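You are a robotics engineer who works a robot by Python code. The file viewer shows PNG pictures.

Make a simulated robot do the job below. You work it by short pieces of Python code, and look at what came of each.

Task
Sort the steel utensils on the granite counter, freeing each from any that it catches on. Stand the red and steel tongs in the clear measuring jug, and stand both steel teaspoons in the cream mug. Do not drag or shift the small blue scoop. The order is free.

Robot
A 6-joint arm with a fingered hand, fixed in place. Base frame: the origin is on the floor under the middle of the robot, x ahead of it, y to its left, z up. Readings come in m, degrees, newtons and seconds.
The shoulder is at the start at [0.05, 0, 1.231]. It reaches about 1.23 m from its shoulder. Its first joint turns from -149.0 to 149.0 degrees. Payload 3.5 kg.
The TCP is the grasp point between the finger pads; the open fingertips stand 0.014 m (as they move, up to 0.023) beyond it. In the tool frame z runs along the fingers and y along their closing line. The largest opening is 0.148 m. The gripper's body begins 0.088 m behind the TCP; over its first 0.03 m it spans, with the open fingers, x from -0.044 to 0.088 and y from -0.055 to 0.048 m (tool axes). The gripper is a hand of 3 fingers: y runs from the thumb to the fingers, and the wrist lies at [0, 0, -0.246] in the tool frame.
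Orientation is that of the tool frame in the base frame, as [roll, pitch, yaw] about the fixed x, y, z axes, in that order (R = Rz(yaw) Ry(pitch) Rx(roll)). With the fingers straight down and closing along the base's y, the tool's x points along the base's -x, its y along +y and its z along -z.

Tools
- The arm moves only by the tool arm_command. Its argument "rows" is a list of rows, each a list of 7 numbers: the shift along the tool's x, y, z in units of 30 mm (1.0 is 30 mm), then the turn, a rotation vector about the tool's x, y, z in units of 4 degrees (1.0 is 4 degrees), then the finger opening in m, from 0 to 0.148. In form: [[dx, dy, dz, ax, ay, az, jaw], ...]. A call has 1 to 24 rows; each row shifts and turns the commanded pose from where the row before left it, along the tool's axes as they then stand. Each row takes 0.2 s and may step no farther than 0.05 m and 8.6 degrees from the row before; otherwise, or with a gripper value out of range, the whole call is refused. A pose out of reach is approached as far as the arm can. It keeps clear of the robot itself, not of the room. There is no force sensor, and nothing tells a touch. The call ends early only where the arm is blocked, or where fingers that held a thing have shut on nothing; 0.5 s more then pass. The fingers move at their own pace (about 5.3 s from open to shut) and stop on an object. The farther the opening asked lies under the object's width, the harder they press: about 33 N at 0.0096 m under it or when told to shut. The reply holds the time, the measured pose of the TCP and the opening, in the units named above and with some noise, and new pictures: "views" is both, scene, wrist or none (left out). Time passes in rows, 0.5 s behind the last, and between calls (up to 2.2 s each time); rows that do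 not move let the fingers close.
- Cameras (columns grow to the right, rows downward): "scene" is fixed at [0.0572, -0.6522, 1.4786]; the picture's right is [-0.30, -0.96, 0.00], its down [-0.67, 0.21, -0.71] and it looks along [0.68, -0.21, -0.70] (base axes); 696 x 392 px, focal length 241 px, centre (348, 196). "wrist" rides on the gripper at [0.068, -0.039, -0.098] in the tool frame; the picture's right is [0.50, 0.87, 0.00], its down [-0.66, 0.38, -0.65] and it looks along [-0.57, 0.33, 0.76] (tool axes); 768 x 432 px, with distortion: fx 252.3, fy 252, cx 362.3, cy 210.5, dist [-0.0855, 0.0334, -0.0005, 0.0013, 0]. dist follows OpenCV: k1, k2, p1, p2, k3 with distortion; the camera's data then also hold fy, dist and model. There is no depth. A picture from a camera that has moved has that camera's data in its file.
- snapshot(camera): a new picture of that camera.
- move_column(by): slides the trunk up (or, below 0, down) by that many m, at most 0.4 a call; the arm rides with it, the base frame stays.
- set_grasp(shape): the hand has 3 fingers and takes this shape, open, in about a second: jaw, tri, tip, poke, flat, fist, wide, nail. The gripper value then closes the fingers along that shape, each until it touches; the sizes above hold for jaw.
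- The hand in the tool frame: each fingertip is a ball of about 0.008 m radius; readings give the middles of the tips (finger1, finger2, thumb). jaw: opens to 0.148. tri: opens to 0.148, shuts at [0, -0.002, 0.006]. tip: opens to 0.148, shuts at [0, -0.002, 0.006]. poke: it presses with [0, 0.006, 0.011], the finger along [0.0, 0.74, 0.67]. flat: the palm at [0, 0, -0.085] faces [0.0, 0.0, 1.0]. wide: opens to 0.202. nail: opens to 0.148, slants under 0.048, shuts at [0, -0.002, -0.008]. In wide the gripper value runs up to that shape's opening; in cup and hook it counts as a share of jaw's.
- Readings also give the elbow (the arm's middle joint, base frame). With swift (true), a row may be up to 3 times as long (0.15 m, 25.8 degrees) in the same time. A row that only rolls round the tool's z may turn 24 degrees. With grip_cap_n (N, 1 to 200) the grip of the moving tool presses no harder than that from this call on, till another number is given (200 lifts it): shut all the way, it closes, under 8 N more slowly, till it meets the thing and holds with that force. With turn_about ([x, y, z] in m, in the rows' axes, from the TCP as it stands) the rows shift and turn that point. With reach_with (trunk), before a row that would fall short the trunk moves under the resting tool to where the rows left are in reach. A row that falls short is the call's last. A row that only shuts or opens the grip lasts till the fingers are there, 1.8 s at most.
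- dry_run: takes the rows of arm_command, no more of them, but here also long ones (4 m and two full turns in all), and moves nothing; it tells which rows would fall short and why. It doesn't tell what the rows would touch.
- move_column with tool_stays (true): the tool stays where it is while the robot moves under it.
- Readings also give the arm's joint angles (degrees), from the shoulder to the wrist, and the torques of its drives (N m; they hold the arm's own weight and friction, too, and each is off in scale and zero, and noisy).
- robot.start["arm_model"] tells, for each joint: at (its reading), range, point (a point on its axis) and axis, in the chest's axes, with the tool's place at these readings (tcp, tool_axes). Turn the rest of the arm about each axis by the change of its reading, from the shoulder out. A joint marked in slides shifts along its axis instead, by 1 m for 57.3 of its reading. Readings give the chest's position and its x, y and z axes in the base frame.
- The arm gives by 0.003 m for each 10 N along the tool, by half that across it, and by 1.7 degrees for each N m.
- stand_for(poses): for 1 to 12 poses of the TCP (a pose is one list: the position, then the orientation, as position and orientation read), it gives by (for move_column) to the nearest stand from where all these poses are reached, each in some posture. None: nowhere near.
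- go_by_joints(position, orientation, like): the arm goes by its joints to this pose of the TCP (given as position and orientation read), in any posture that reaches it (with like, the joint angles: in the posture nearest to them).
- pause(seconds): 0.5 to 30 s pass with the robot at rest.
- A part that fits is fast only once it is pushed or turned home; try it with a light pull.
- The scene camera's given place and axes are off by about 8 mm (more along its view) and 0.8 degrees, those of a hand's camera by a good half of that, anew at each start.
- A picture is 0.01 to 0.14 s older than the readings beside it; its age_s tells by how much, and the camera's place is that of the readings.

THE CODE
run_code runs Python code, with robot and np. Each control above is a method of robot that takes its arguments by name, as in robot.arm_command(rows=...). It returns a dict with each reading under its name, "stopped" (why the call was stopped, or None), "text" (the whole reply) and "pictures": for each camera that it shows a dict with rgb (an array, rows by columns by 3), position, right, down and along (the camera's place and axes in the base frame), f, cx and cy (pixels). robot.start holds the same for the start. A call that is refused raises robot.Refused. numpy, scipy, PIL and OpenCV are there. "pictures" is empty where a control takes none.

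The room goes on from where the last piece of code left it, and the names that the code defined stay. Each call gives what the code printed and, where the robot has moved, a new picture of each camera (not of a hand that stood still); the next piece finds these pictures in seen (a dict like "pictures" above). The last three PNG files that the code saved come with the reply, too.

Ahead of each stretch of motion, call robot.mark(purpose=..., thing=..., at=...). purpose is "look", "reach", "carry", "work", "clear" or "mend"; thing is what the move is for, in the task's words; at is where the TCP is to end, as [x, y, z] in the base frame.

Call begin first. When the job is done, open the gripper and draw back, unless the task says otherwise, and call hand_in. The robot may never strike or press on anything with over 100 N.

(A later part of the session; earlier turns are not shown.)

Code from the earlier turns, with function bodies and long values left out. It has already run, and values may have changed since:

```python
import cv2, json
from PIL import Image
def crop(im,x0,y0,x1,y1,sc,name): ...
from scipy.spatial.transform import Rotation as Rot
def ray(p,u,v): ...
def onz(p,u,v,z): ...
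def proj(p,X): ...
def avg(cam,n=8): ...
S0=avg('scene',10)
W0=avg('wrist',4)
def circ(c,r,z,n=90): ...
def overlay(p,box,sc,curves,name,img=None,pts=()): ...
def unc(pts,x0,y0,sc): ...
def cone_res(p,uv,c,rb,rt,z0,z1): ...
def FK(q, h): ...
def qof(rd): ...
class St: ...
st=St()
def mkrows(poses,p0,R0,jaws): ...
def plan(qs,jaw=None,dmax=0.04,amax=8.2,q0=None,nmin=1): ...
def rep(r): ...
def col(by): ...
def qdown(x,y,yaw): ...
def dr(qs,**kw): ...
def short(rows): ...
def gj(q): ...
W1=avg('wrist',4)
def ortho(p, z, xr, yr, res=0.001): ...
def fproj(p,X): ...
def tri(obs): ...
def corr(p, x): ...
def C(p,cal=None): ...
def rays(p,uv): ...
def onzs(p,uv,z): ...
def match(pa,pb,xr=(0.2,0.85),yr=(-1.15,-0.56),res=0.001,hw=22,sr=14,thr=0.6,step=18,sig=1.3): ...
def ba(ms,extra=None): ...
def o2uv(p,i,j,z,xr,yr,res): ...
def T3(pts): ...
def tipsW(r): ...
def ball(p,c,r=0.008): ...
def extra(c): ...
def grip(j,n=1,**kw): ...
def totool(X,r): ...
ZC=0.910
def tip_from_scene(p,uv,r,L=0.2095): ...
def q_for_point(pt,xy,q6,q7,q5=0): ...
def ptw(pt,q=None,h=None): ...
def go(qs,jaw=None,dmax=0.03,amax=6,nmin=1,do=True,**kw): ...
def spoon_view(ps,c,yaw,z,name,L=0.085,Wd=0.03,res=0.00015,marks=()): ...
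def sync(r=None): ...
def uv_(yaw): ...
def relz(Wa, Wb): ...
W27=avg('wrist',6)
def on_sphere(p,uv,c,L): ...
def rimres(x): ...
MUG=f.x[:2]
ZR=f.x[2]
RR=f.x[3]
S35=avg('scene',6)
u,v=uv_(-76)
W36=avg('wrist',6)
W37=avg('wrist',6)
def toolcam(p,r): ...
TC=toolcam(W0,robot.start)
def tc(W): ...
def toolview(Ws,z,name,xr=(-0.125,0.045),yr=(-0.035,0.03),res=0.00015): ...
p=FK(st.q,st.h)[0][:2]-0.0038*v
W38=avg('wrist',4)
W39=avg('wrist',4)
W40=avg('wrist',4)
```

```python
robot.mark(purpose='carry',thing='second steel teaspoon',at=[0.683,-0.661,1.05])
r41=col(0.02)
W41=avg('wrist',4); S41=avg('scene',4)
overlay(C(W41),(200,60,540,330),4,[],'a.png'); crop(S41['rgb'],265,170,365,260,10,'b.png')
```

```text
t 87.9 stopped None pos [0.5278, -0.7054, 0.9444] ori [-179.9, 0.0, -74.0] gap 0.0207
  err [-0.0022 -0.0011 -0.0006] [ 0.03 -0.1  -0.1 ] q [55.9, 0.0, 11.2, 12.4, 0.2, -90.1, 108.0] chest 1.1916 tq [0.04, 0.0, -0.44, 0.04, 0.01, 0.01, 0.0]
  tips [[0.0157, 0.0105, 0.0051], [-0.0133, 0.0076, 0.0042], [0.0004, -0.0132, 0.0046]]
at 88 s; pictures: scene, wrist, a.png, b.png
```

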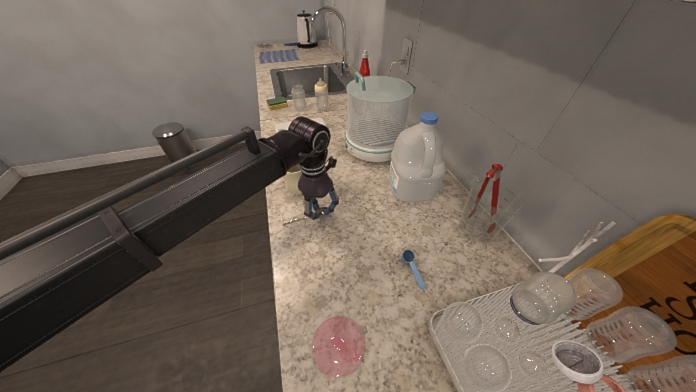

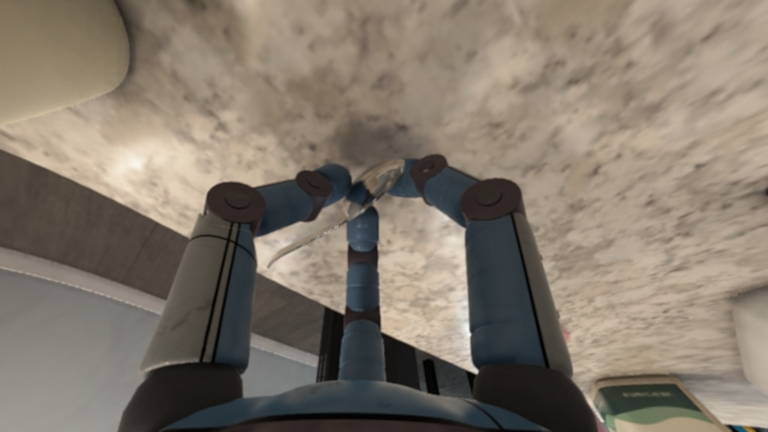

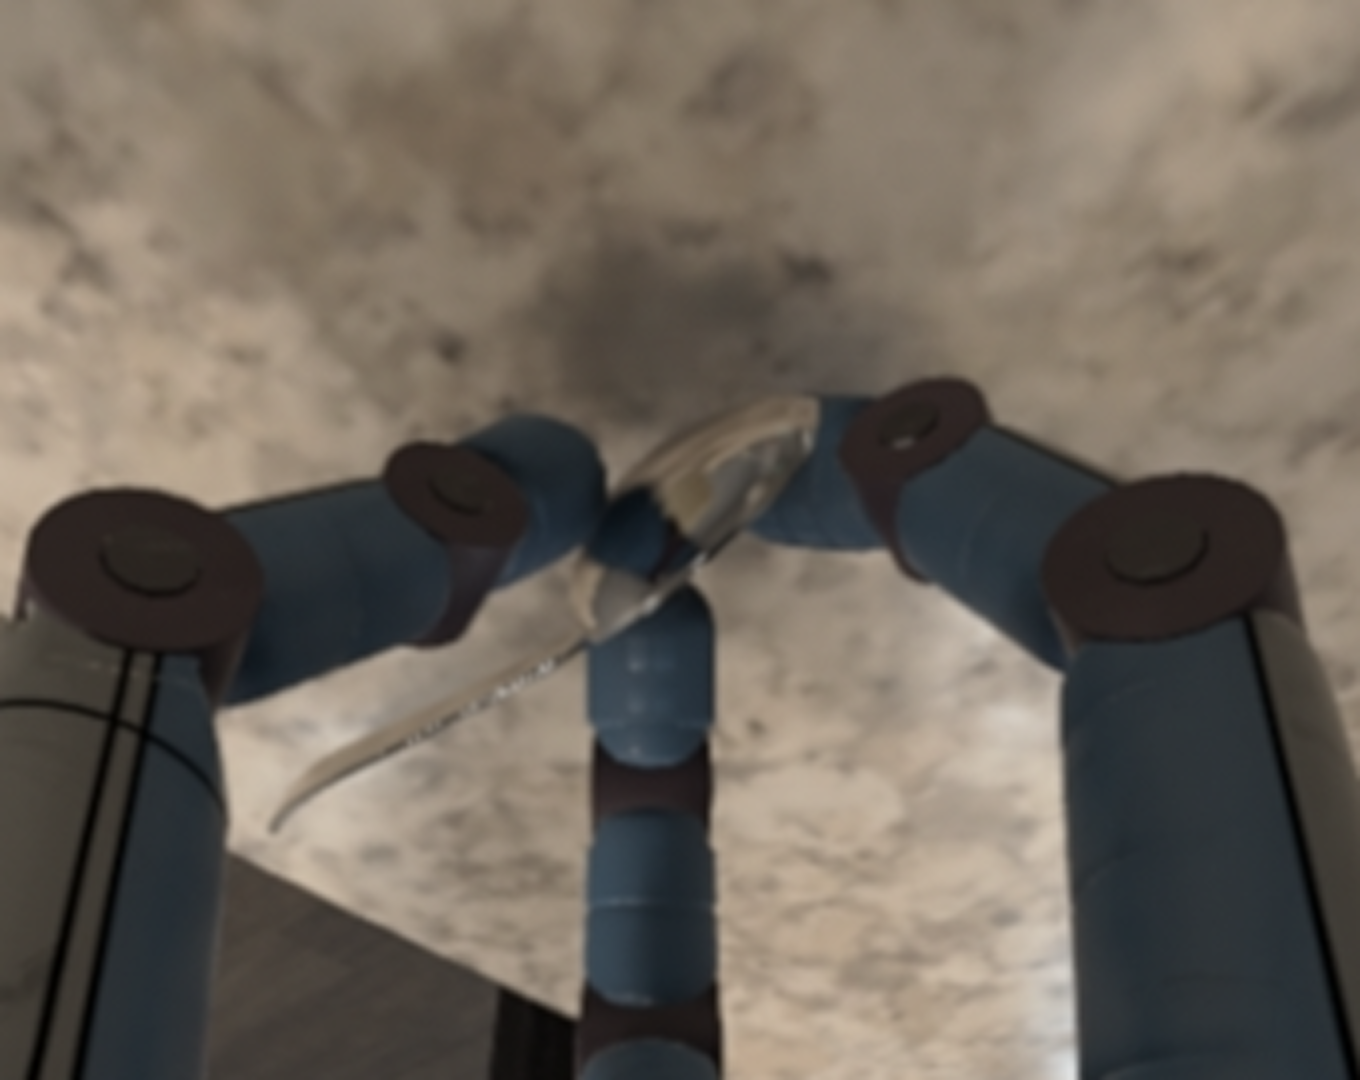

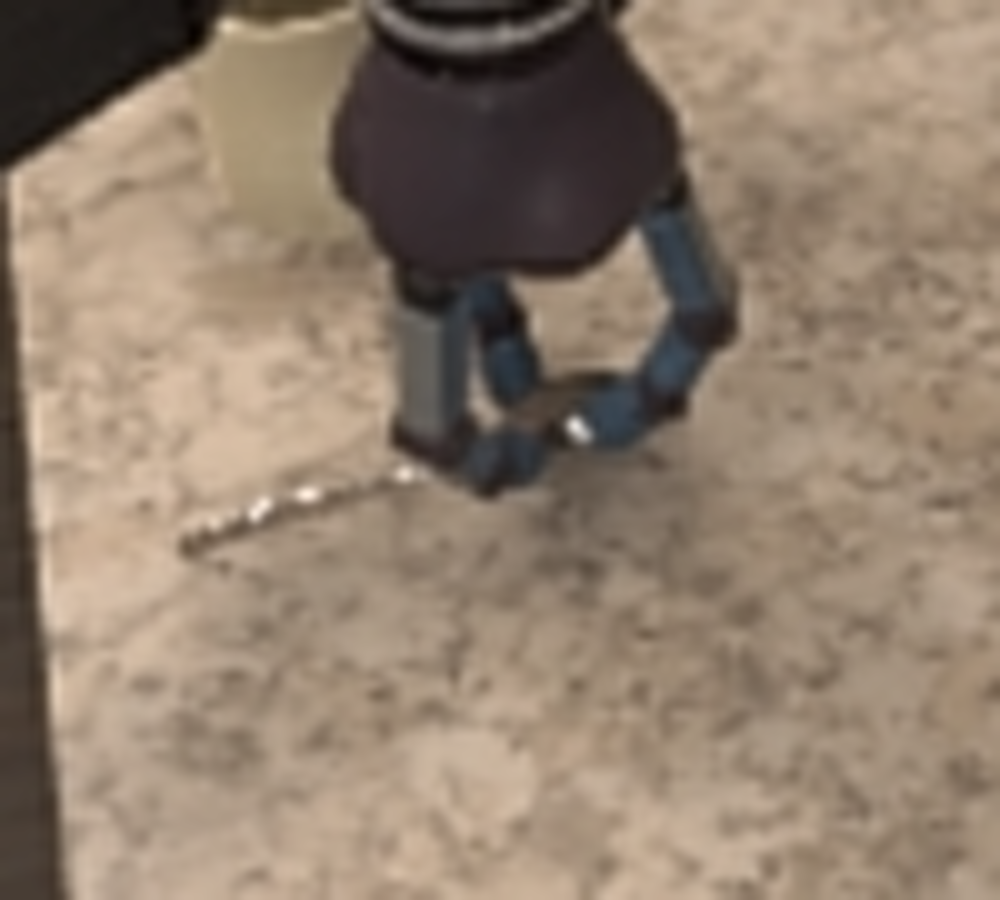

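```python
X=tri([(C(W41),(267.5,267.5)),(C(S41),(282.7,224.5))]); print('end',X,totool(X[0],r41))
r42=col(0.03)
W42=avg('wrist',4); S42=avg('scene',4)
overlay(C(W42),(200,60,540,330),4,[],'a.png'); crop(S42['rgb'],265,170,365,260,10,'b.png')
```

```text
end (array([ 0.519 , -0.5979,  0.9284]), [0.0006, 0.0006]) [-0.1058 -0.0211  0.016 ]
t 88.9 stopped None pos [0.5275, -0.7048, 0.9761] ori [-179.9, 0.0, -73.9] gap 0.0184
  err [-0.0025 -0.0005  0.0011] [ 0.03 -0.1   0.  ] q [55.9, 0.0, 11.2, 12.4, 0.2, -90.1, 108.0] chest 1.222 tq [0.08, 0.0, 0.15, -0.35, 0.01, 0.02, 0.0]
  tips [[0.0157, 0.0105, 0.0051], [-0.0124, 0.0076, 0.0038], [0.0005, -0.013, 0.0049]]
at 89 s; pictures: scene, wrist, a.png, b.png
```

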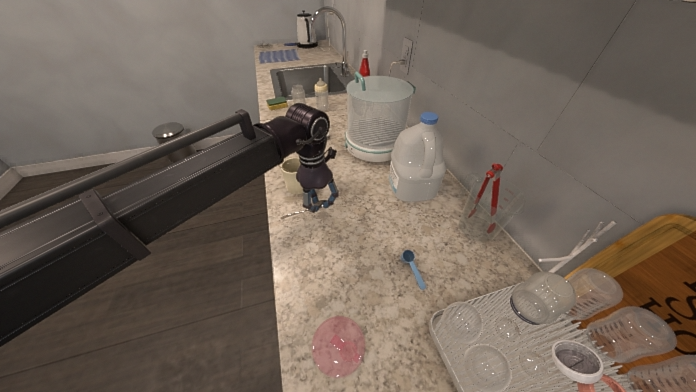

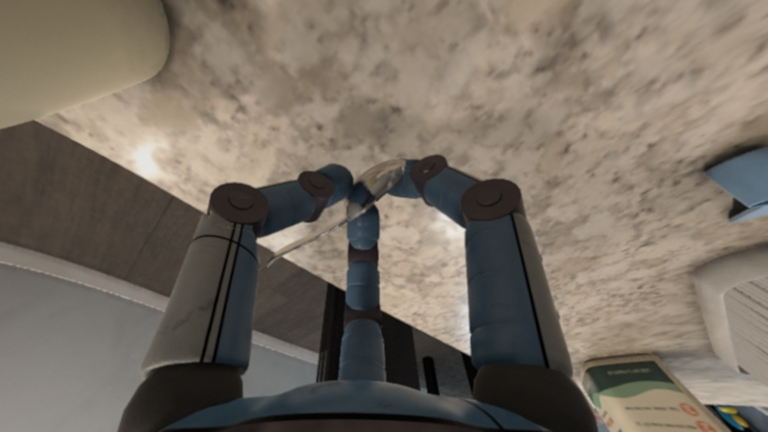

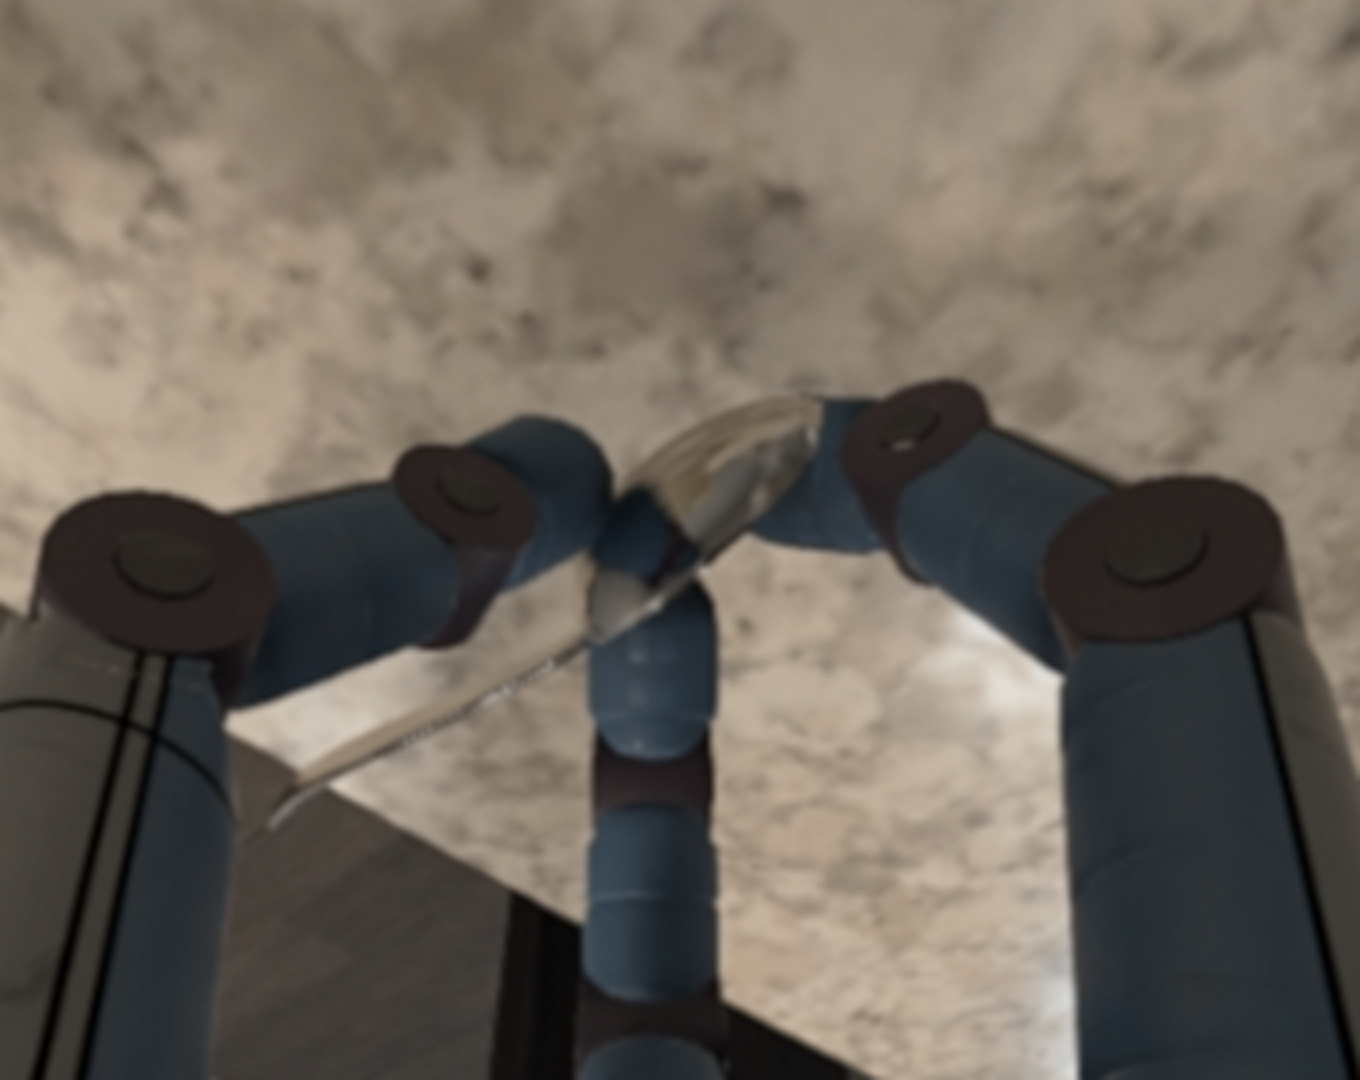

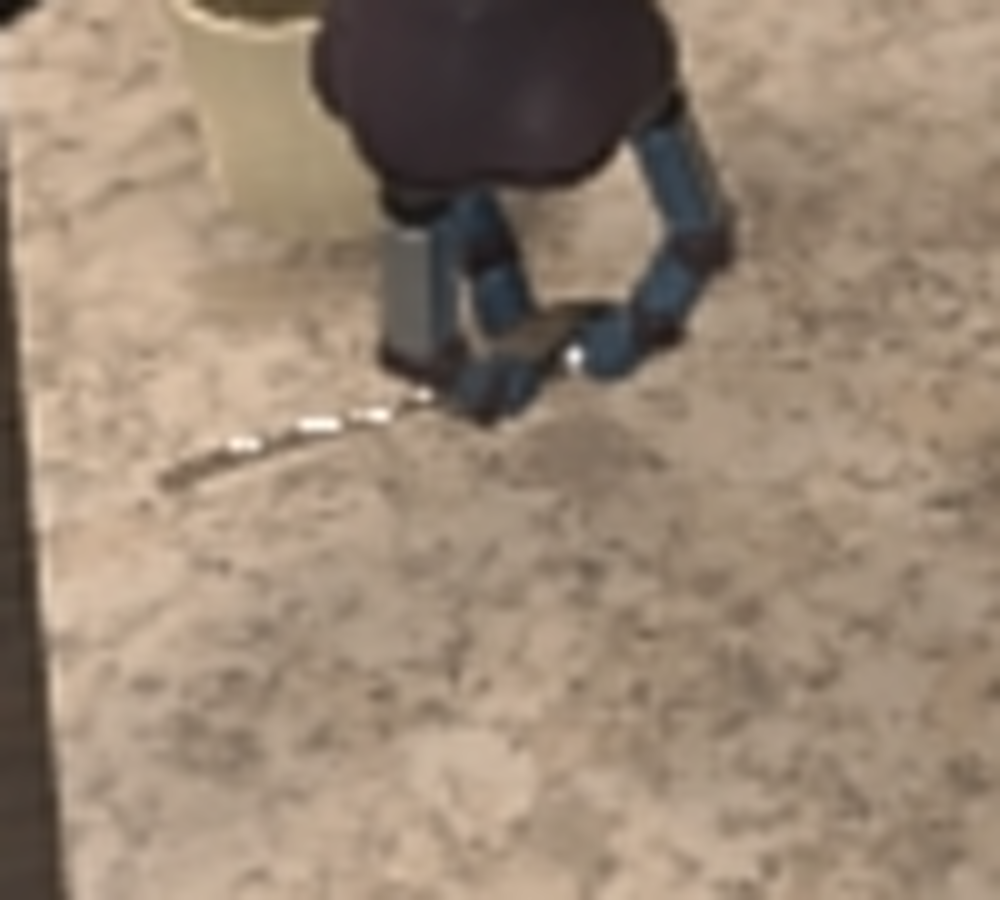

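```python
X=tri([(C(W42),(267,267)),(C(S42),(280.7,218))]); print('end',X,totool(X[0],r42)); end_t=totool(X[0],r42)
E1=tri([(C(W36),(47,109)),(C(S35),(273.8,161.4))]); print('first spoon end',E1,E1[0][:2]-MUG)
bowl_t=np.array([0.003,-0.002,0.003]); mid_t=(end_t+bowl_t)/2
tgt=MUG+[0.018,0.006]
qf=q_for_point(end_t,tgt,-10,77.5)
way=[q_for_point(mid_t,(0.53,-0.69),-55,94),q_for_point(mid_t,(0.585,-0.695),-19,81),qf]
qq=go(way,dmax=0.028,amax=5.5,do=False)
for q in qq[::2]: print(q.round(1),ptw(end_t,q).round(3),ptw(bowl_t,q).round(3))
robot.mark(purpose='carry',thing='second steel teaspoon',at=[*FK(qf,st.h)[0][:2].round(3).tolist(),1.052])
r43=go(way,dmax=0.028,amax=5.5)
W43=avg('wrist',4); S43=avg('scene',6)
overlay(C(W43),(120,60,540,400),3,[circ(MUG,RR,ZR)],'a.png',pts=[ptw(end_t)]); overlay(C(S43),(240,70,370,210),7,[circ(MUG,RR,ZR)],'b.png',pts=[ptw(end_t)])
```

```text
end (array([ 0.5194, -0.5981,  0.9567]), [0.0005, 0.0005]) [-0.1048 -0.0218  0.0194]
first spoon end (array([ 0.6683, -0.6098,  1.0374]), [0.0016, 0.0016]) [-0.01399793  0.05226239]
plan rows 19 k 1 dz 0 ok True
[ 55.9   0.8   0.  -85.  106. ] [ 0.518 -0.603  0.948] [ 0.532 -0.71   0.973]
[ 56.1   0.8   0.  -74.9 101.9] [ 0.515 -0.616  0.939] [ 0.533 -0.717  0.981]
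[ 56.2   0.8   0.  -64.9  97.8] [ 0.516 -0.632  0.938] [ 0.536 -0.724  0.997]
[ 56.2   0.7   0.  -54.8  93.9] [ 0.52  -0.651  0.945] [ 0.54  -0.73   1.019]
[ 55.9   0.7   0.  -44.7  90.2] [ 0.528 -0.667  0.96 ] [ 0.548 -0.732  1.048]
[ 55.1   0.7   0.  -34.8  86.6] [ 0.542 -0.678  0.983] [ 0.558 -0.726  1.081]
[ 53.9   0.7   0.  -24.8  83.1] [ 0.561 -0.684  1.013] [ 0.574 -0.714  1.119]
[ 51.5   0.7   0.  -16.1  79.9] [ 0.598 -0.685  1.044] [ 0.607 -0.697  1.154]
[ 48.3   0.7   0.  -11.8  78.2] [ 0.649 -0.673  1.062] [ 0.655 -0.676  1.172]
[ 45.2   0.7   0.  -10.   77.5] [ 0.7   -0.656  1.069] [ 0.705 -0.655  1.18 ]
plan rows 19 k 1 dz 0 ok True
t 93.6 stopped None pos [0.6972, -0.6577, 1.1774] ori [129.3, -74.2, 6.6] gap 0.0184
  err [-0.0037 -0.003  -0.0006] [ 0.05 -0.15 -0.04] q [45.6, 0.0, 6.4, 7.4, 2.9, -9.9, 74.7] chest 1.2216 tq [0.5, -0.01, 0.34, 0.35, 0.06, 0.96, 0.01]
  tips [[0.0157, 0.0105, 0.0051], [-0.0105, 0.0077, 0.0049], [0.0005, -0.013, 0.0049]]
at 94 s; pictures: scene, wrist, a.png, b.png
```

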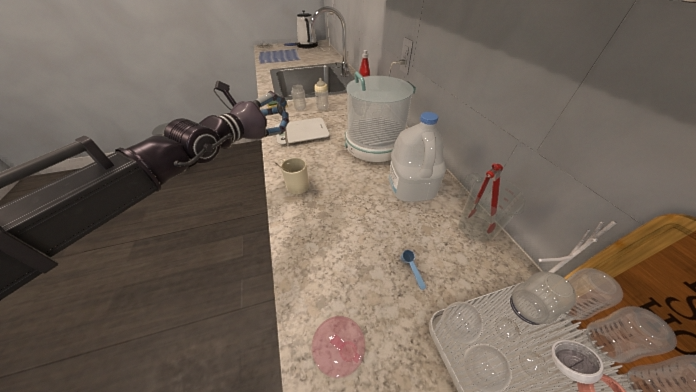

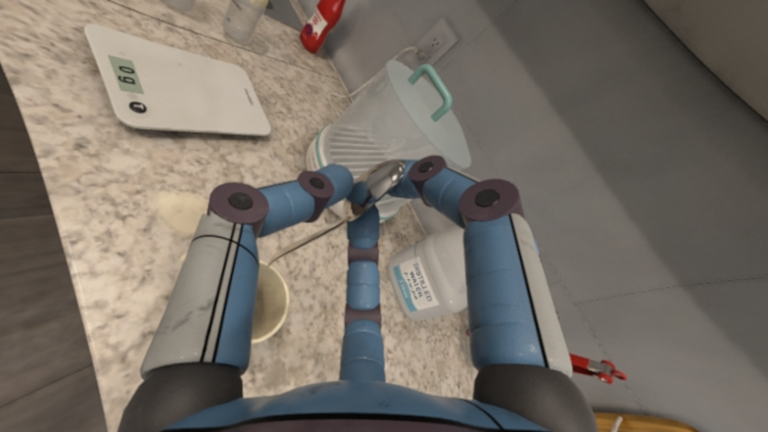

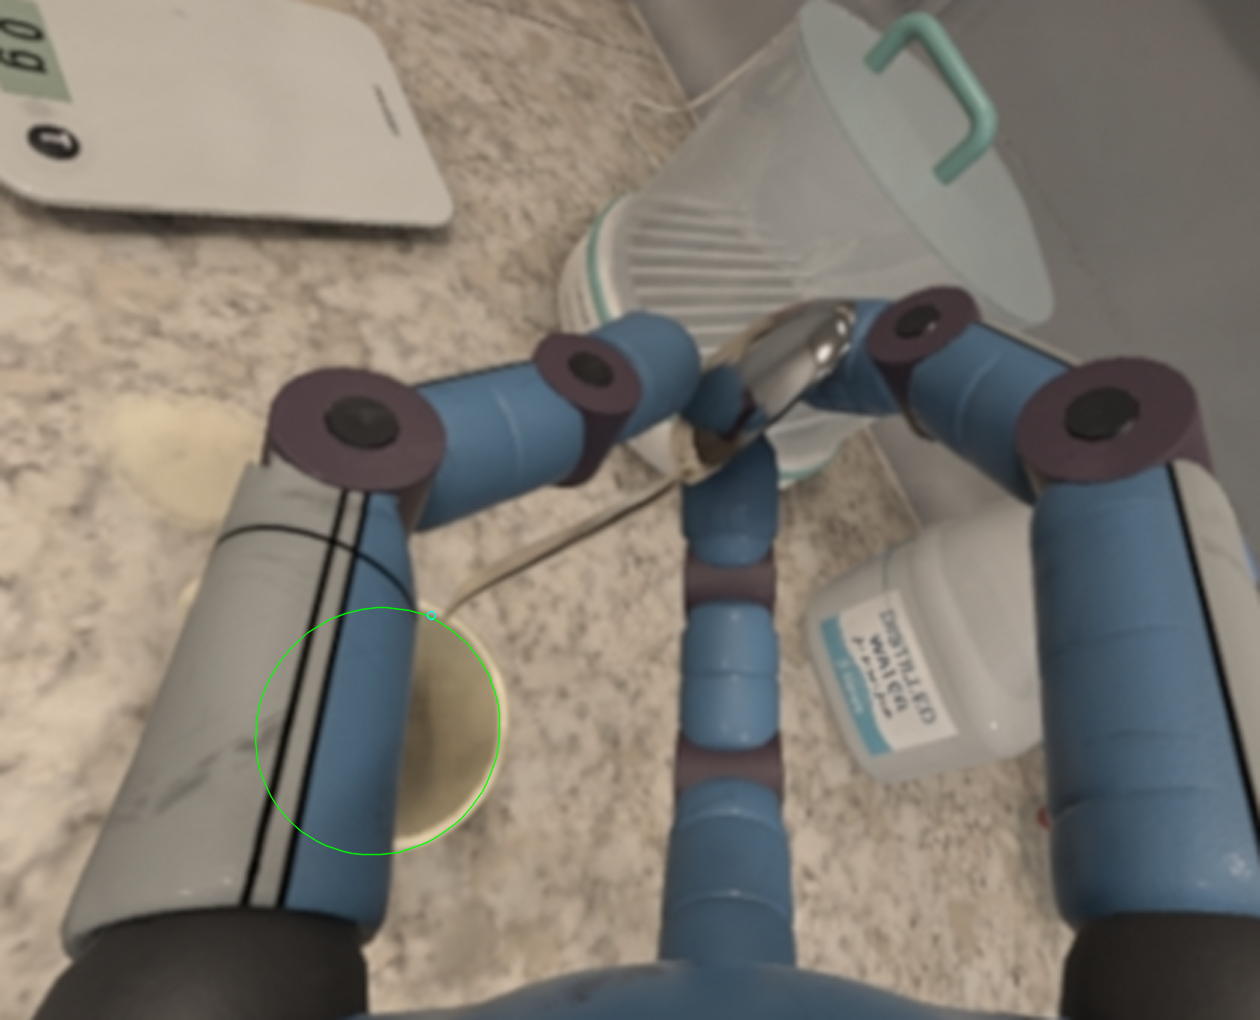

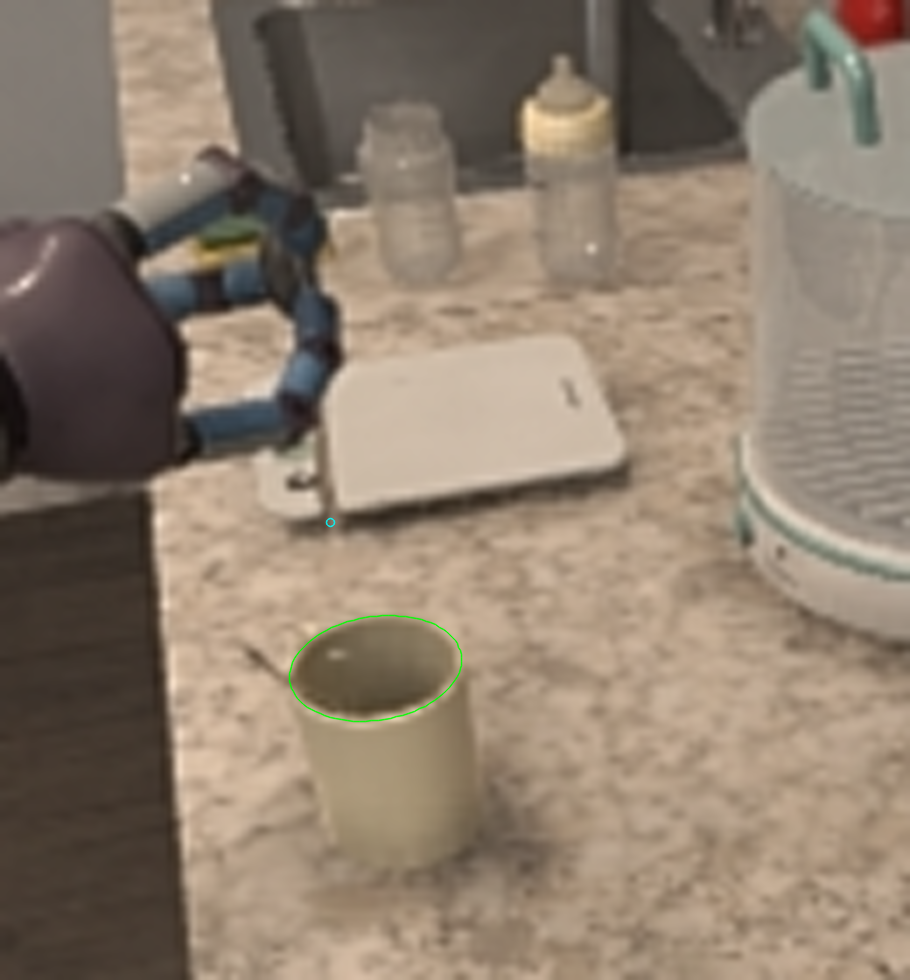

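```python
print(totool(E1[0]+[0,0,0.126],r43))
r44=col(-0.126)
W44=avg('wrist',4); S44=avg('scene',6)
overlay(C(W44),(150,100,520,400),3,[circ(MUG,RR,ZR)],'a.png',pts=[ptw(end_t)]); overlay(C(S44),(240,110,340,210),10,[],'b.png')
```

```text
[-0.0198 -0.0179 -0.0511]
t 95.5 stopped None pos [0.6978, -0.6578, 1.0524] ori [129.4, -74.2, 6.6] gap 0.0184
  err [-0.0031 -0.0031  0.0004] [ 0.08 -0.15  0.06] q [45.6, 0.0, 6.4, 7.4, 2.9, -10.0, 74.8] chest 1.0944 tq [-0.03, 0.01, -0.43, -0.35, 0.06, 1.13, 0.0]
  tips [[0.0157, 0.0105, 0.0051], [-0.0105, 0.0077, 0.0049], [0.0005, -0.013, 0.0049]]
at 96 s; pictures: scene, wrist, a.png, b.png
```

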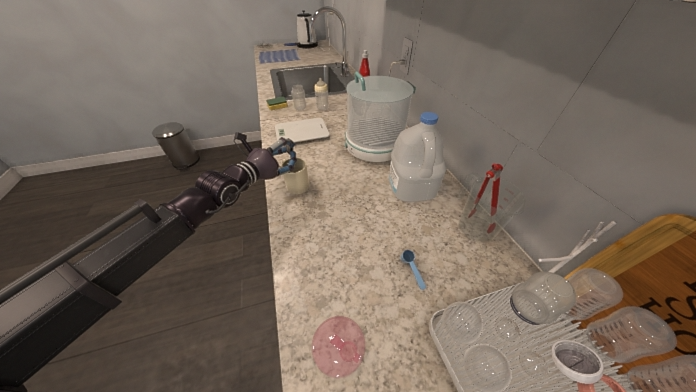

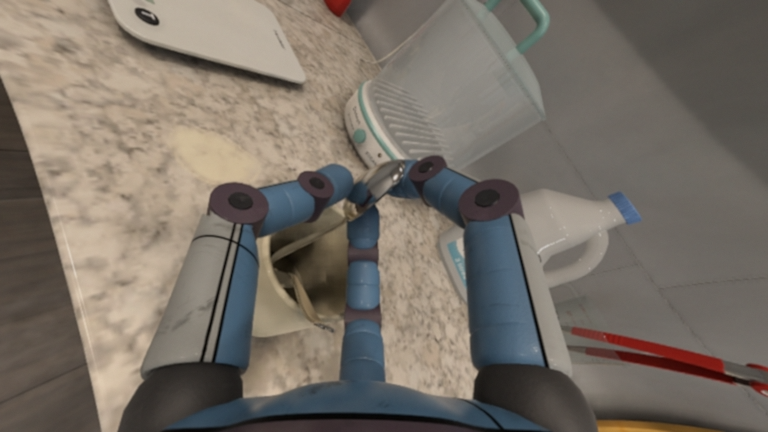

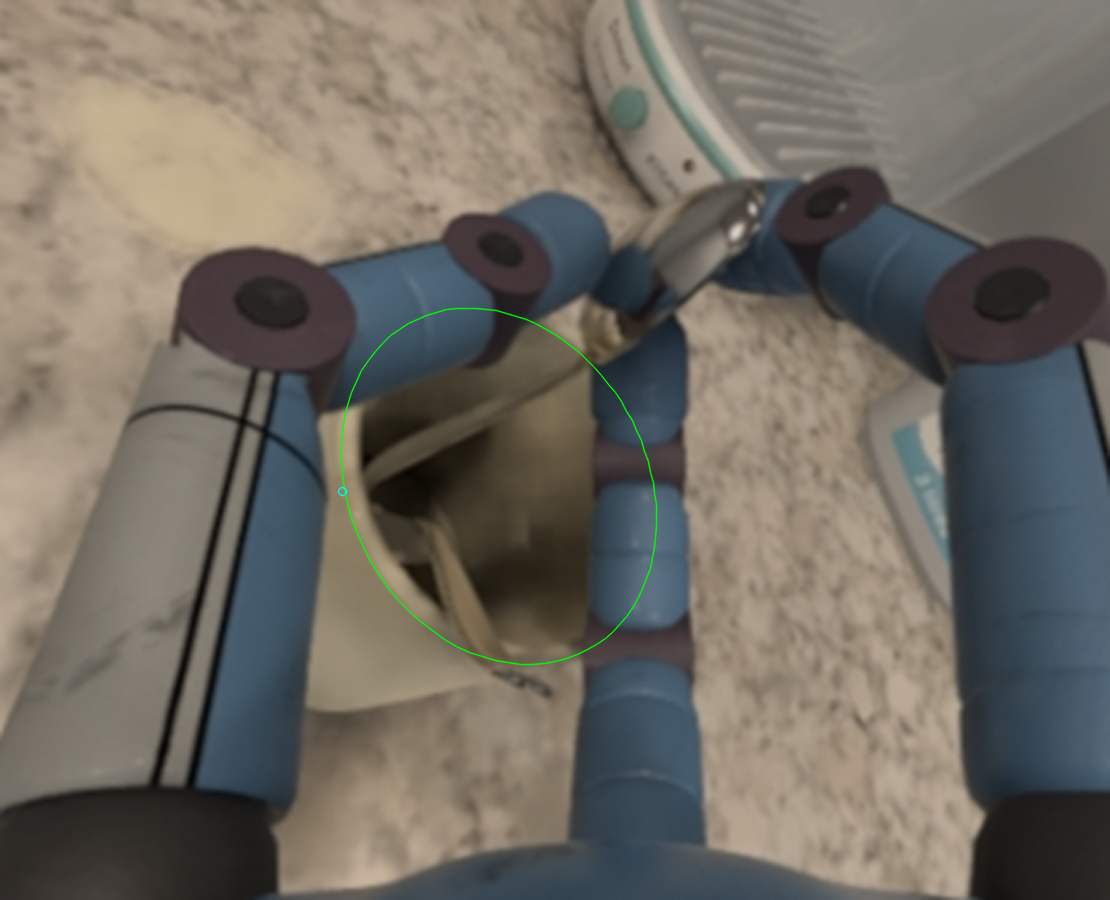

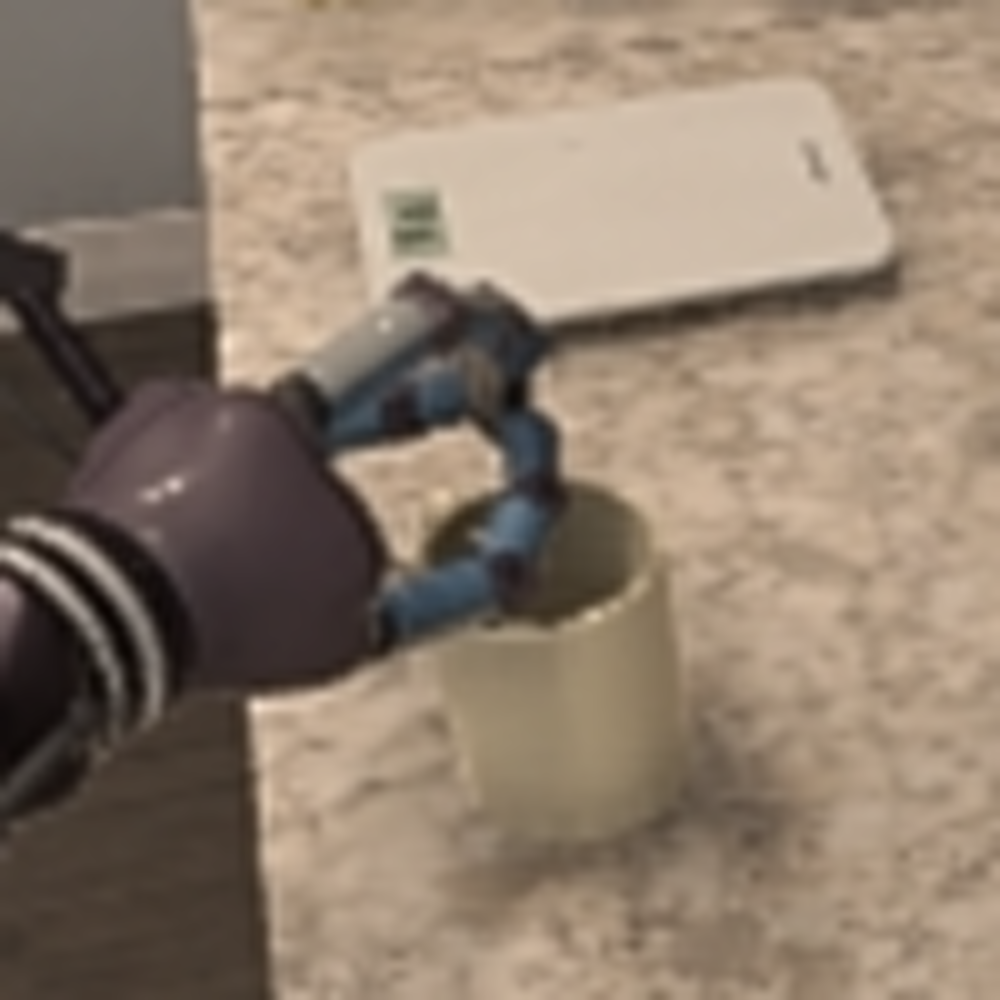

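```python
robot.mark(purpose='clear',thing='second steel teaspoon',at=[0.698,-0.658,1.052])
r45=grip(0.04)
W45=avg('wrist',4); S45=avg('scene',6)
overlay(C(W45),(150,100,520,400),3,[],'a.png'); overlay(C(S45),(240,110,340,210),10,[],'b.png')
P=onz(C(W44),215,157,ZC); print(P)
Image.fromarray(np.hstack([ortho(C(p),ZC,(P[0]-0.12,P[0]+0.12),(P[1]-0.12,P[1]+0.12),0.0006) for p in (S0,W1,W44)])).save('c.png')
```

```text
t 96.9 stopped None pos [0.6977, -0.6578, 1.0523] ori [129.5, -74.2, 6.5] gap 0.0405
  err [-0.0032 -0.0031  0.0003] [ 0.11 -0.15  0.06] q [45.6, 0.0, 6.4, 7.4, 2.9, -10.0, 74.8] chest 1.0944 tq [-0.11, 0.01, 0.44, -0.14, 0.02, 0.99, 0.04]
  tips [[0.0233, 0.0139, 0.0065], [-0.0225, 0.0134, 0.0063], [-0.0001, -0.0281, 0.0051]]
[ 0.82074599 -0.66737111  0.91      ]
at 97 s; pictures: scene, wrist, a.png, b.png, c.png
```

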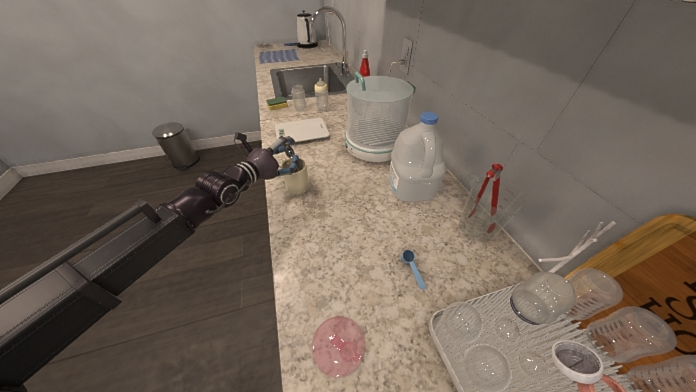

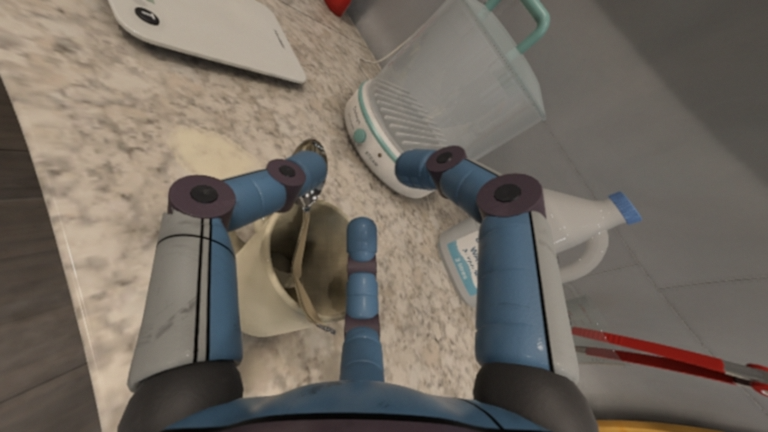

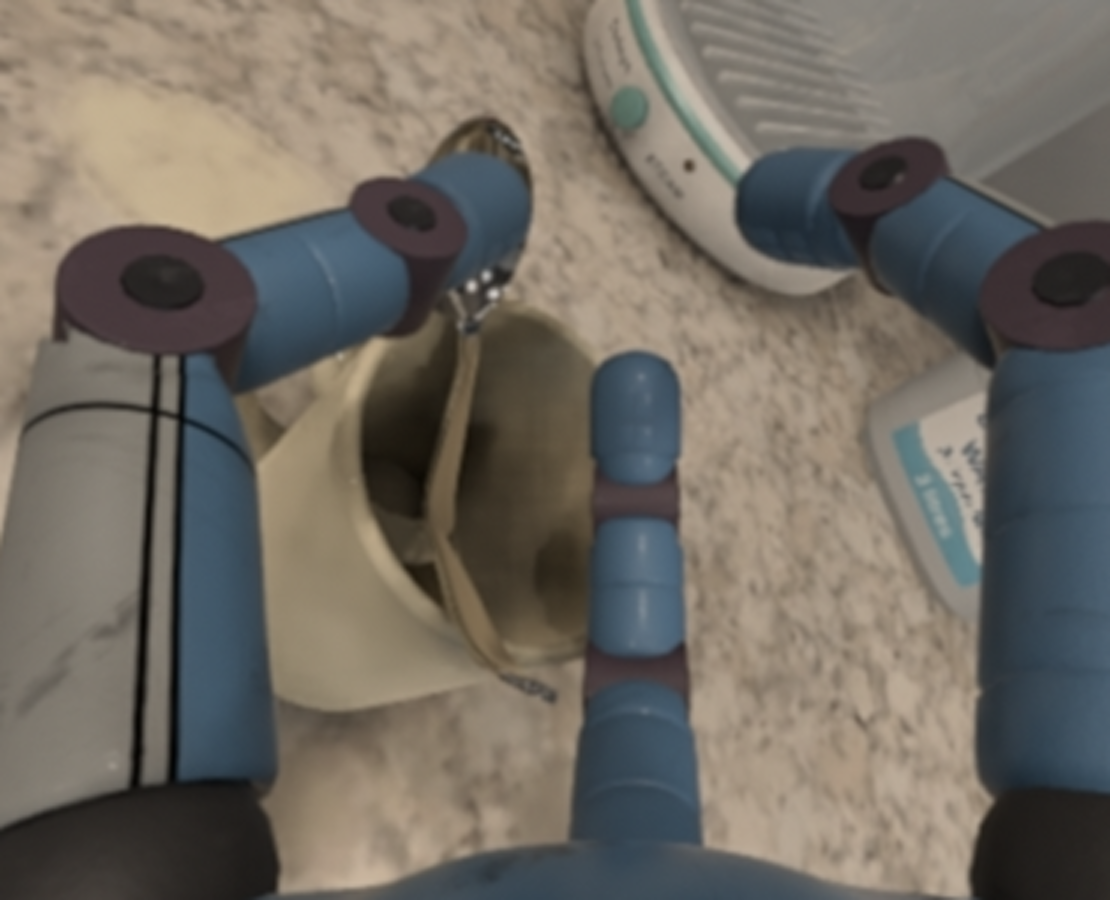

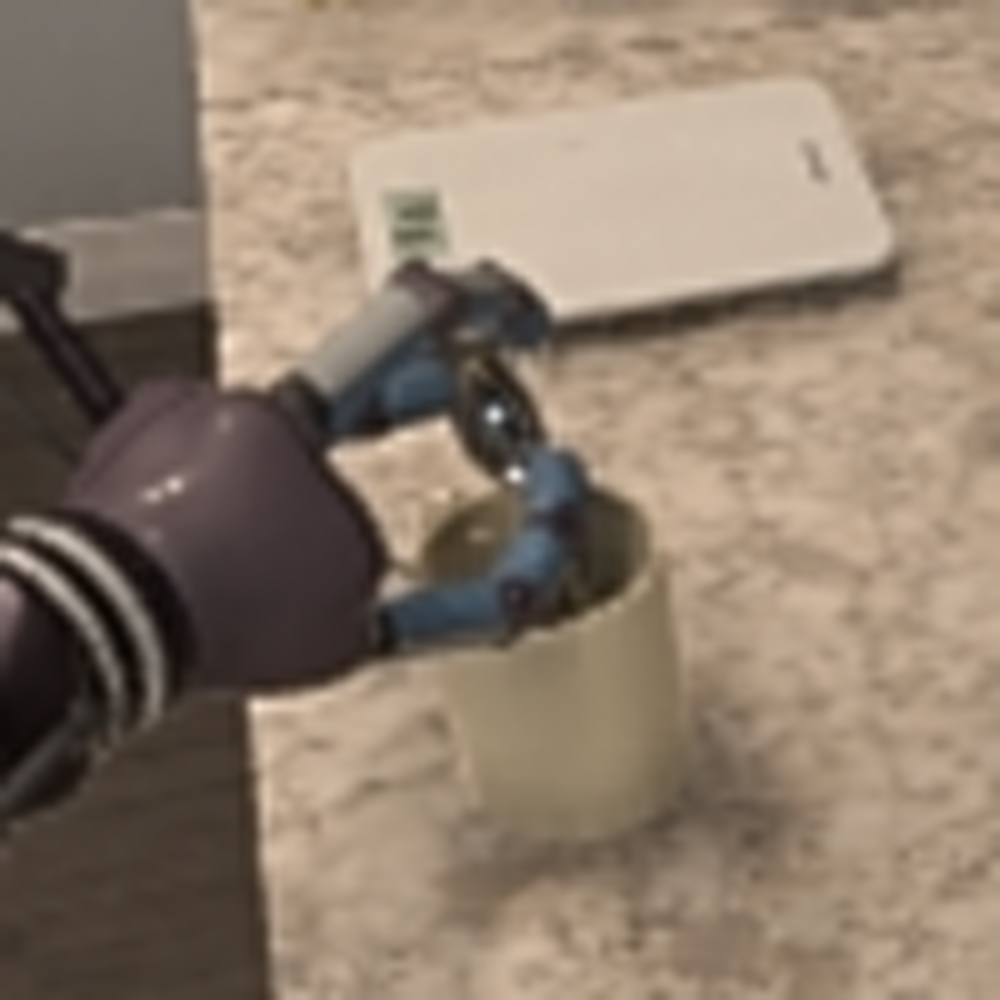

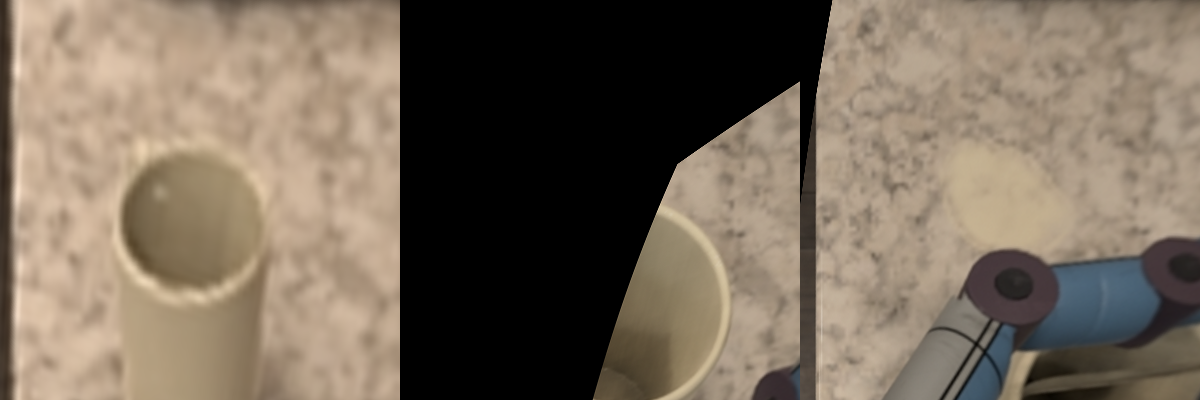

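```python
q=st.q.copy(); q[1]-=0.09
robot.mark(purpose='clear',thing='second steel teaspoon',at=FK(q,st.h+0.10)[0].round(3).tolist())
r46=col(0.10)
W46=avg('wrist',4)
r47=go([q],0.148,dmax=0.015,grip_cap_n=200)
W47=avg('wrist',6); S47=avg('scene',10)
overlay(C(W47),(150,100,420,320),5,[],'a.png')
Image.fromarray(np.hstack([cv2.resize(S47['rgb'][135:205,260:330],None,fx=10,fy=10,interpolation=cv2.INTER_CUBIC),cv2.resize(S47['rgb'][150:250,440:540],None,fx=7,fy=7,interpolation=cv2.INTER_CUBIC)])).save('b.png')
k=S0['f32'][250:,430:].mean()/S47['f32'][250:,430:].mean()
Image.fromarray(cv2.resize(np.clip(np.abs(S47['f32']*k-S0['f32'])*5,0,255).astype(np.uint8),None,fx=2,fy=2)).save('c.png')
```

```text
t 98.5 stopped None pos [0.6978, -0.6588, 1.1517] ori [129.7, -74.1, 6.3] gap 0.0408
  err [-0.0031 -0.0041 -0.0003] [ 0.15 -0.04  0.05] q [45.6, 0.0, 6.4, 7.4, 3.0, -10.0, 74.6] chest 1.196 tq [0.17, -0.01, 0.35, 0.34, -0.01, 0.9, 0.09]
  tips [[0.0233, 0.0139, 0.0065], [-0.0225, 0.0134, 0.0063], [-0.0001, -0.0281, 0.0051]]
plan rows 6 k 1 dz 0 ok True
t 100.2 stopped None pos [0.6358, -0.5929, 1.1517] ori [129.7, -74.1, 6.3] gap 0.1471
  err [-0.0017 -0.002  -0.0003] [ 0.15 -0.04  0.05] q [45.5, 0.0, 3.8, 4.8, 2.5, -10.0, 75.2] chest 1.196 tq [0.3, 0.01, -0.03, -0.1, 0.01, 0.98, 0.08]
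  tips [[0.0706, 0.0411, 0.0047], [-0.0716, 0.0411, 0.0059], [-0.0005, -0.0814, 0.0057]]
at 100 s; pictures: scene, wrist, a.png, b.png, c.png
```

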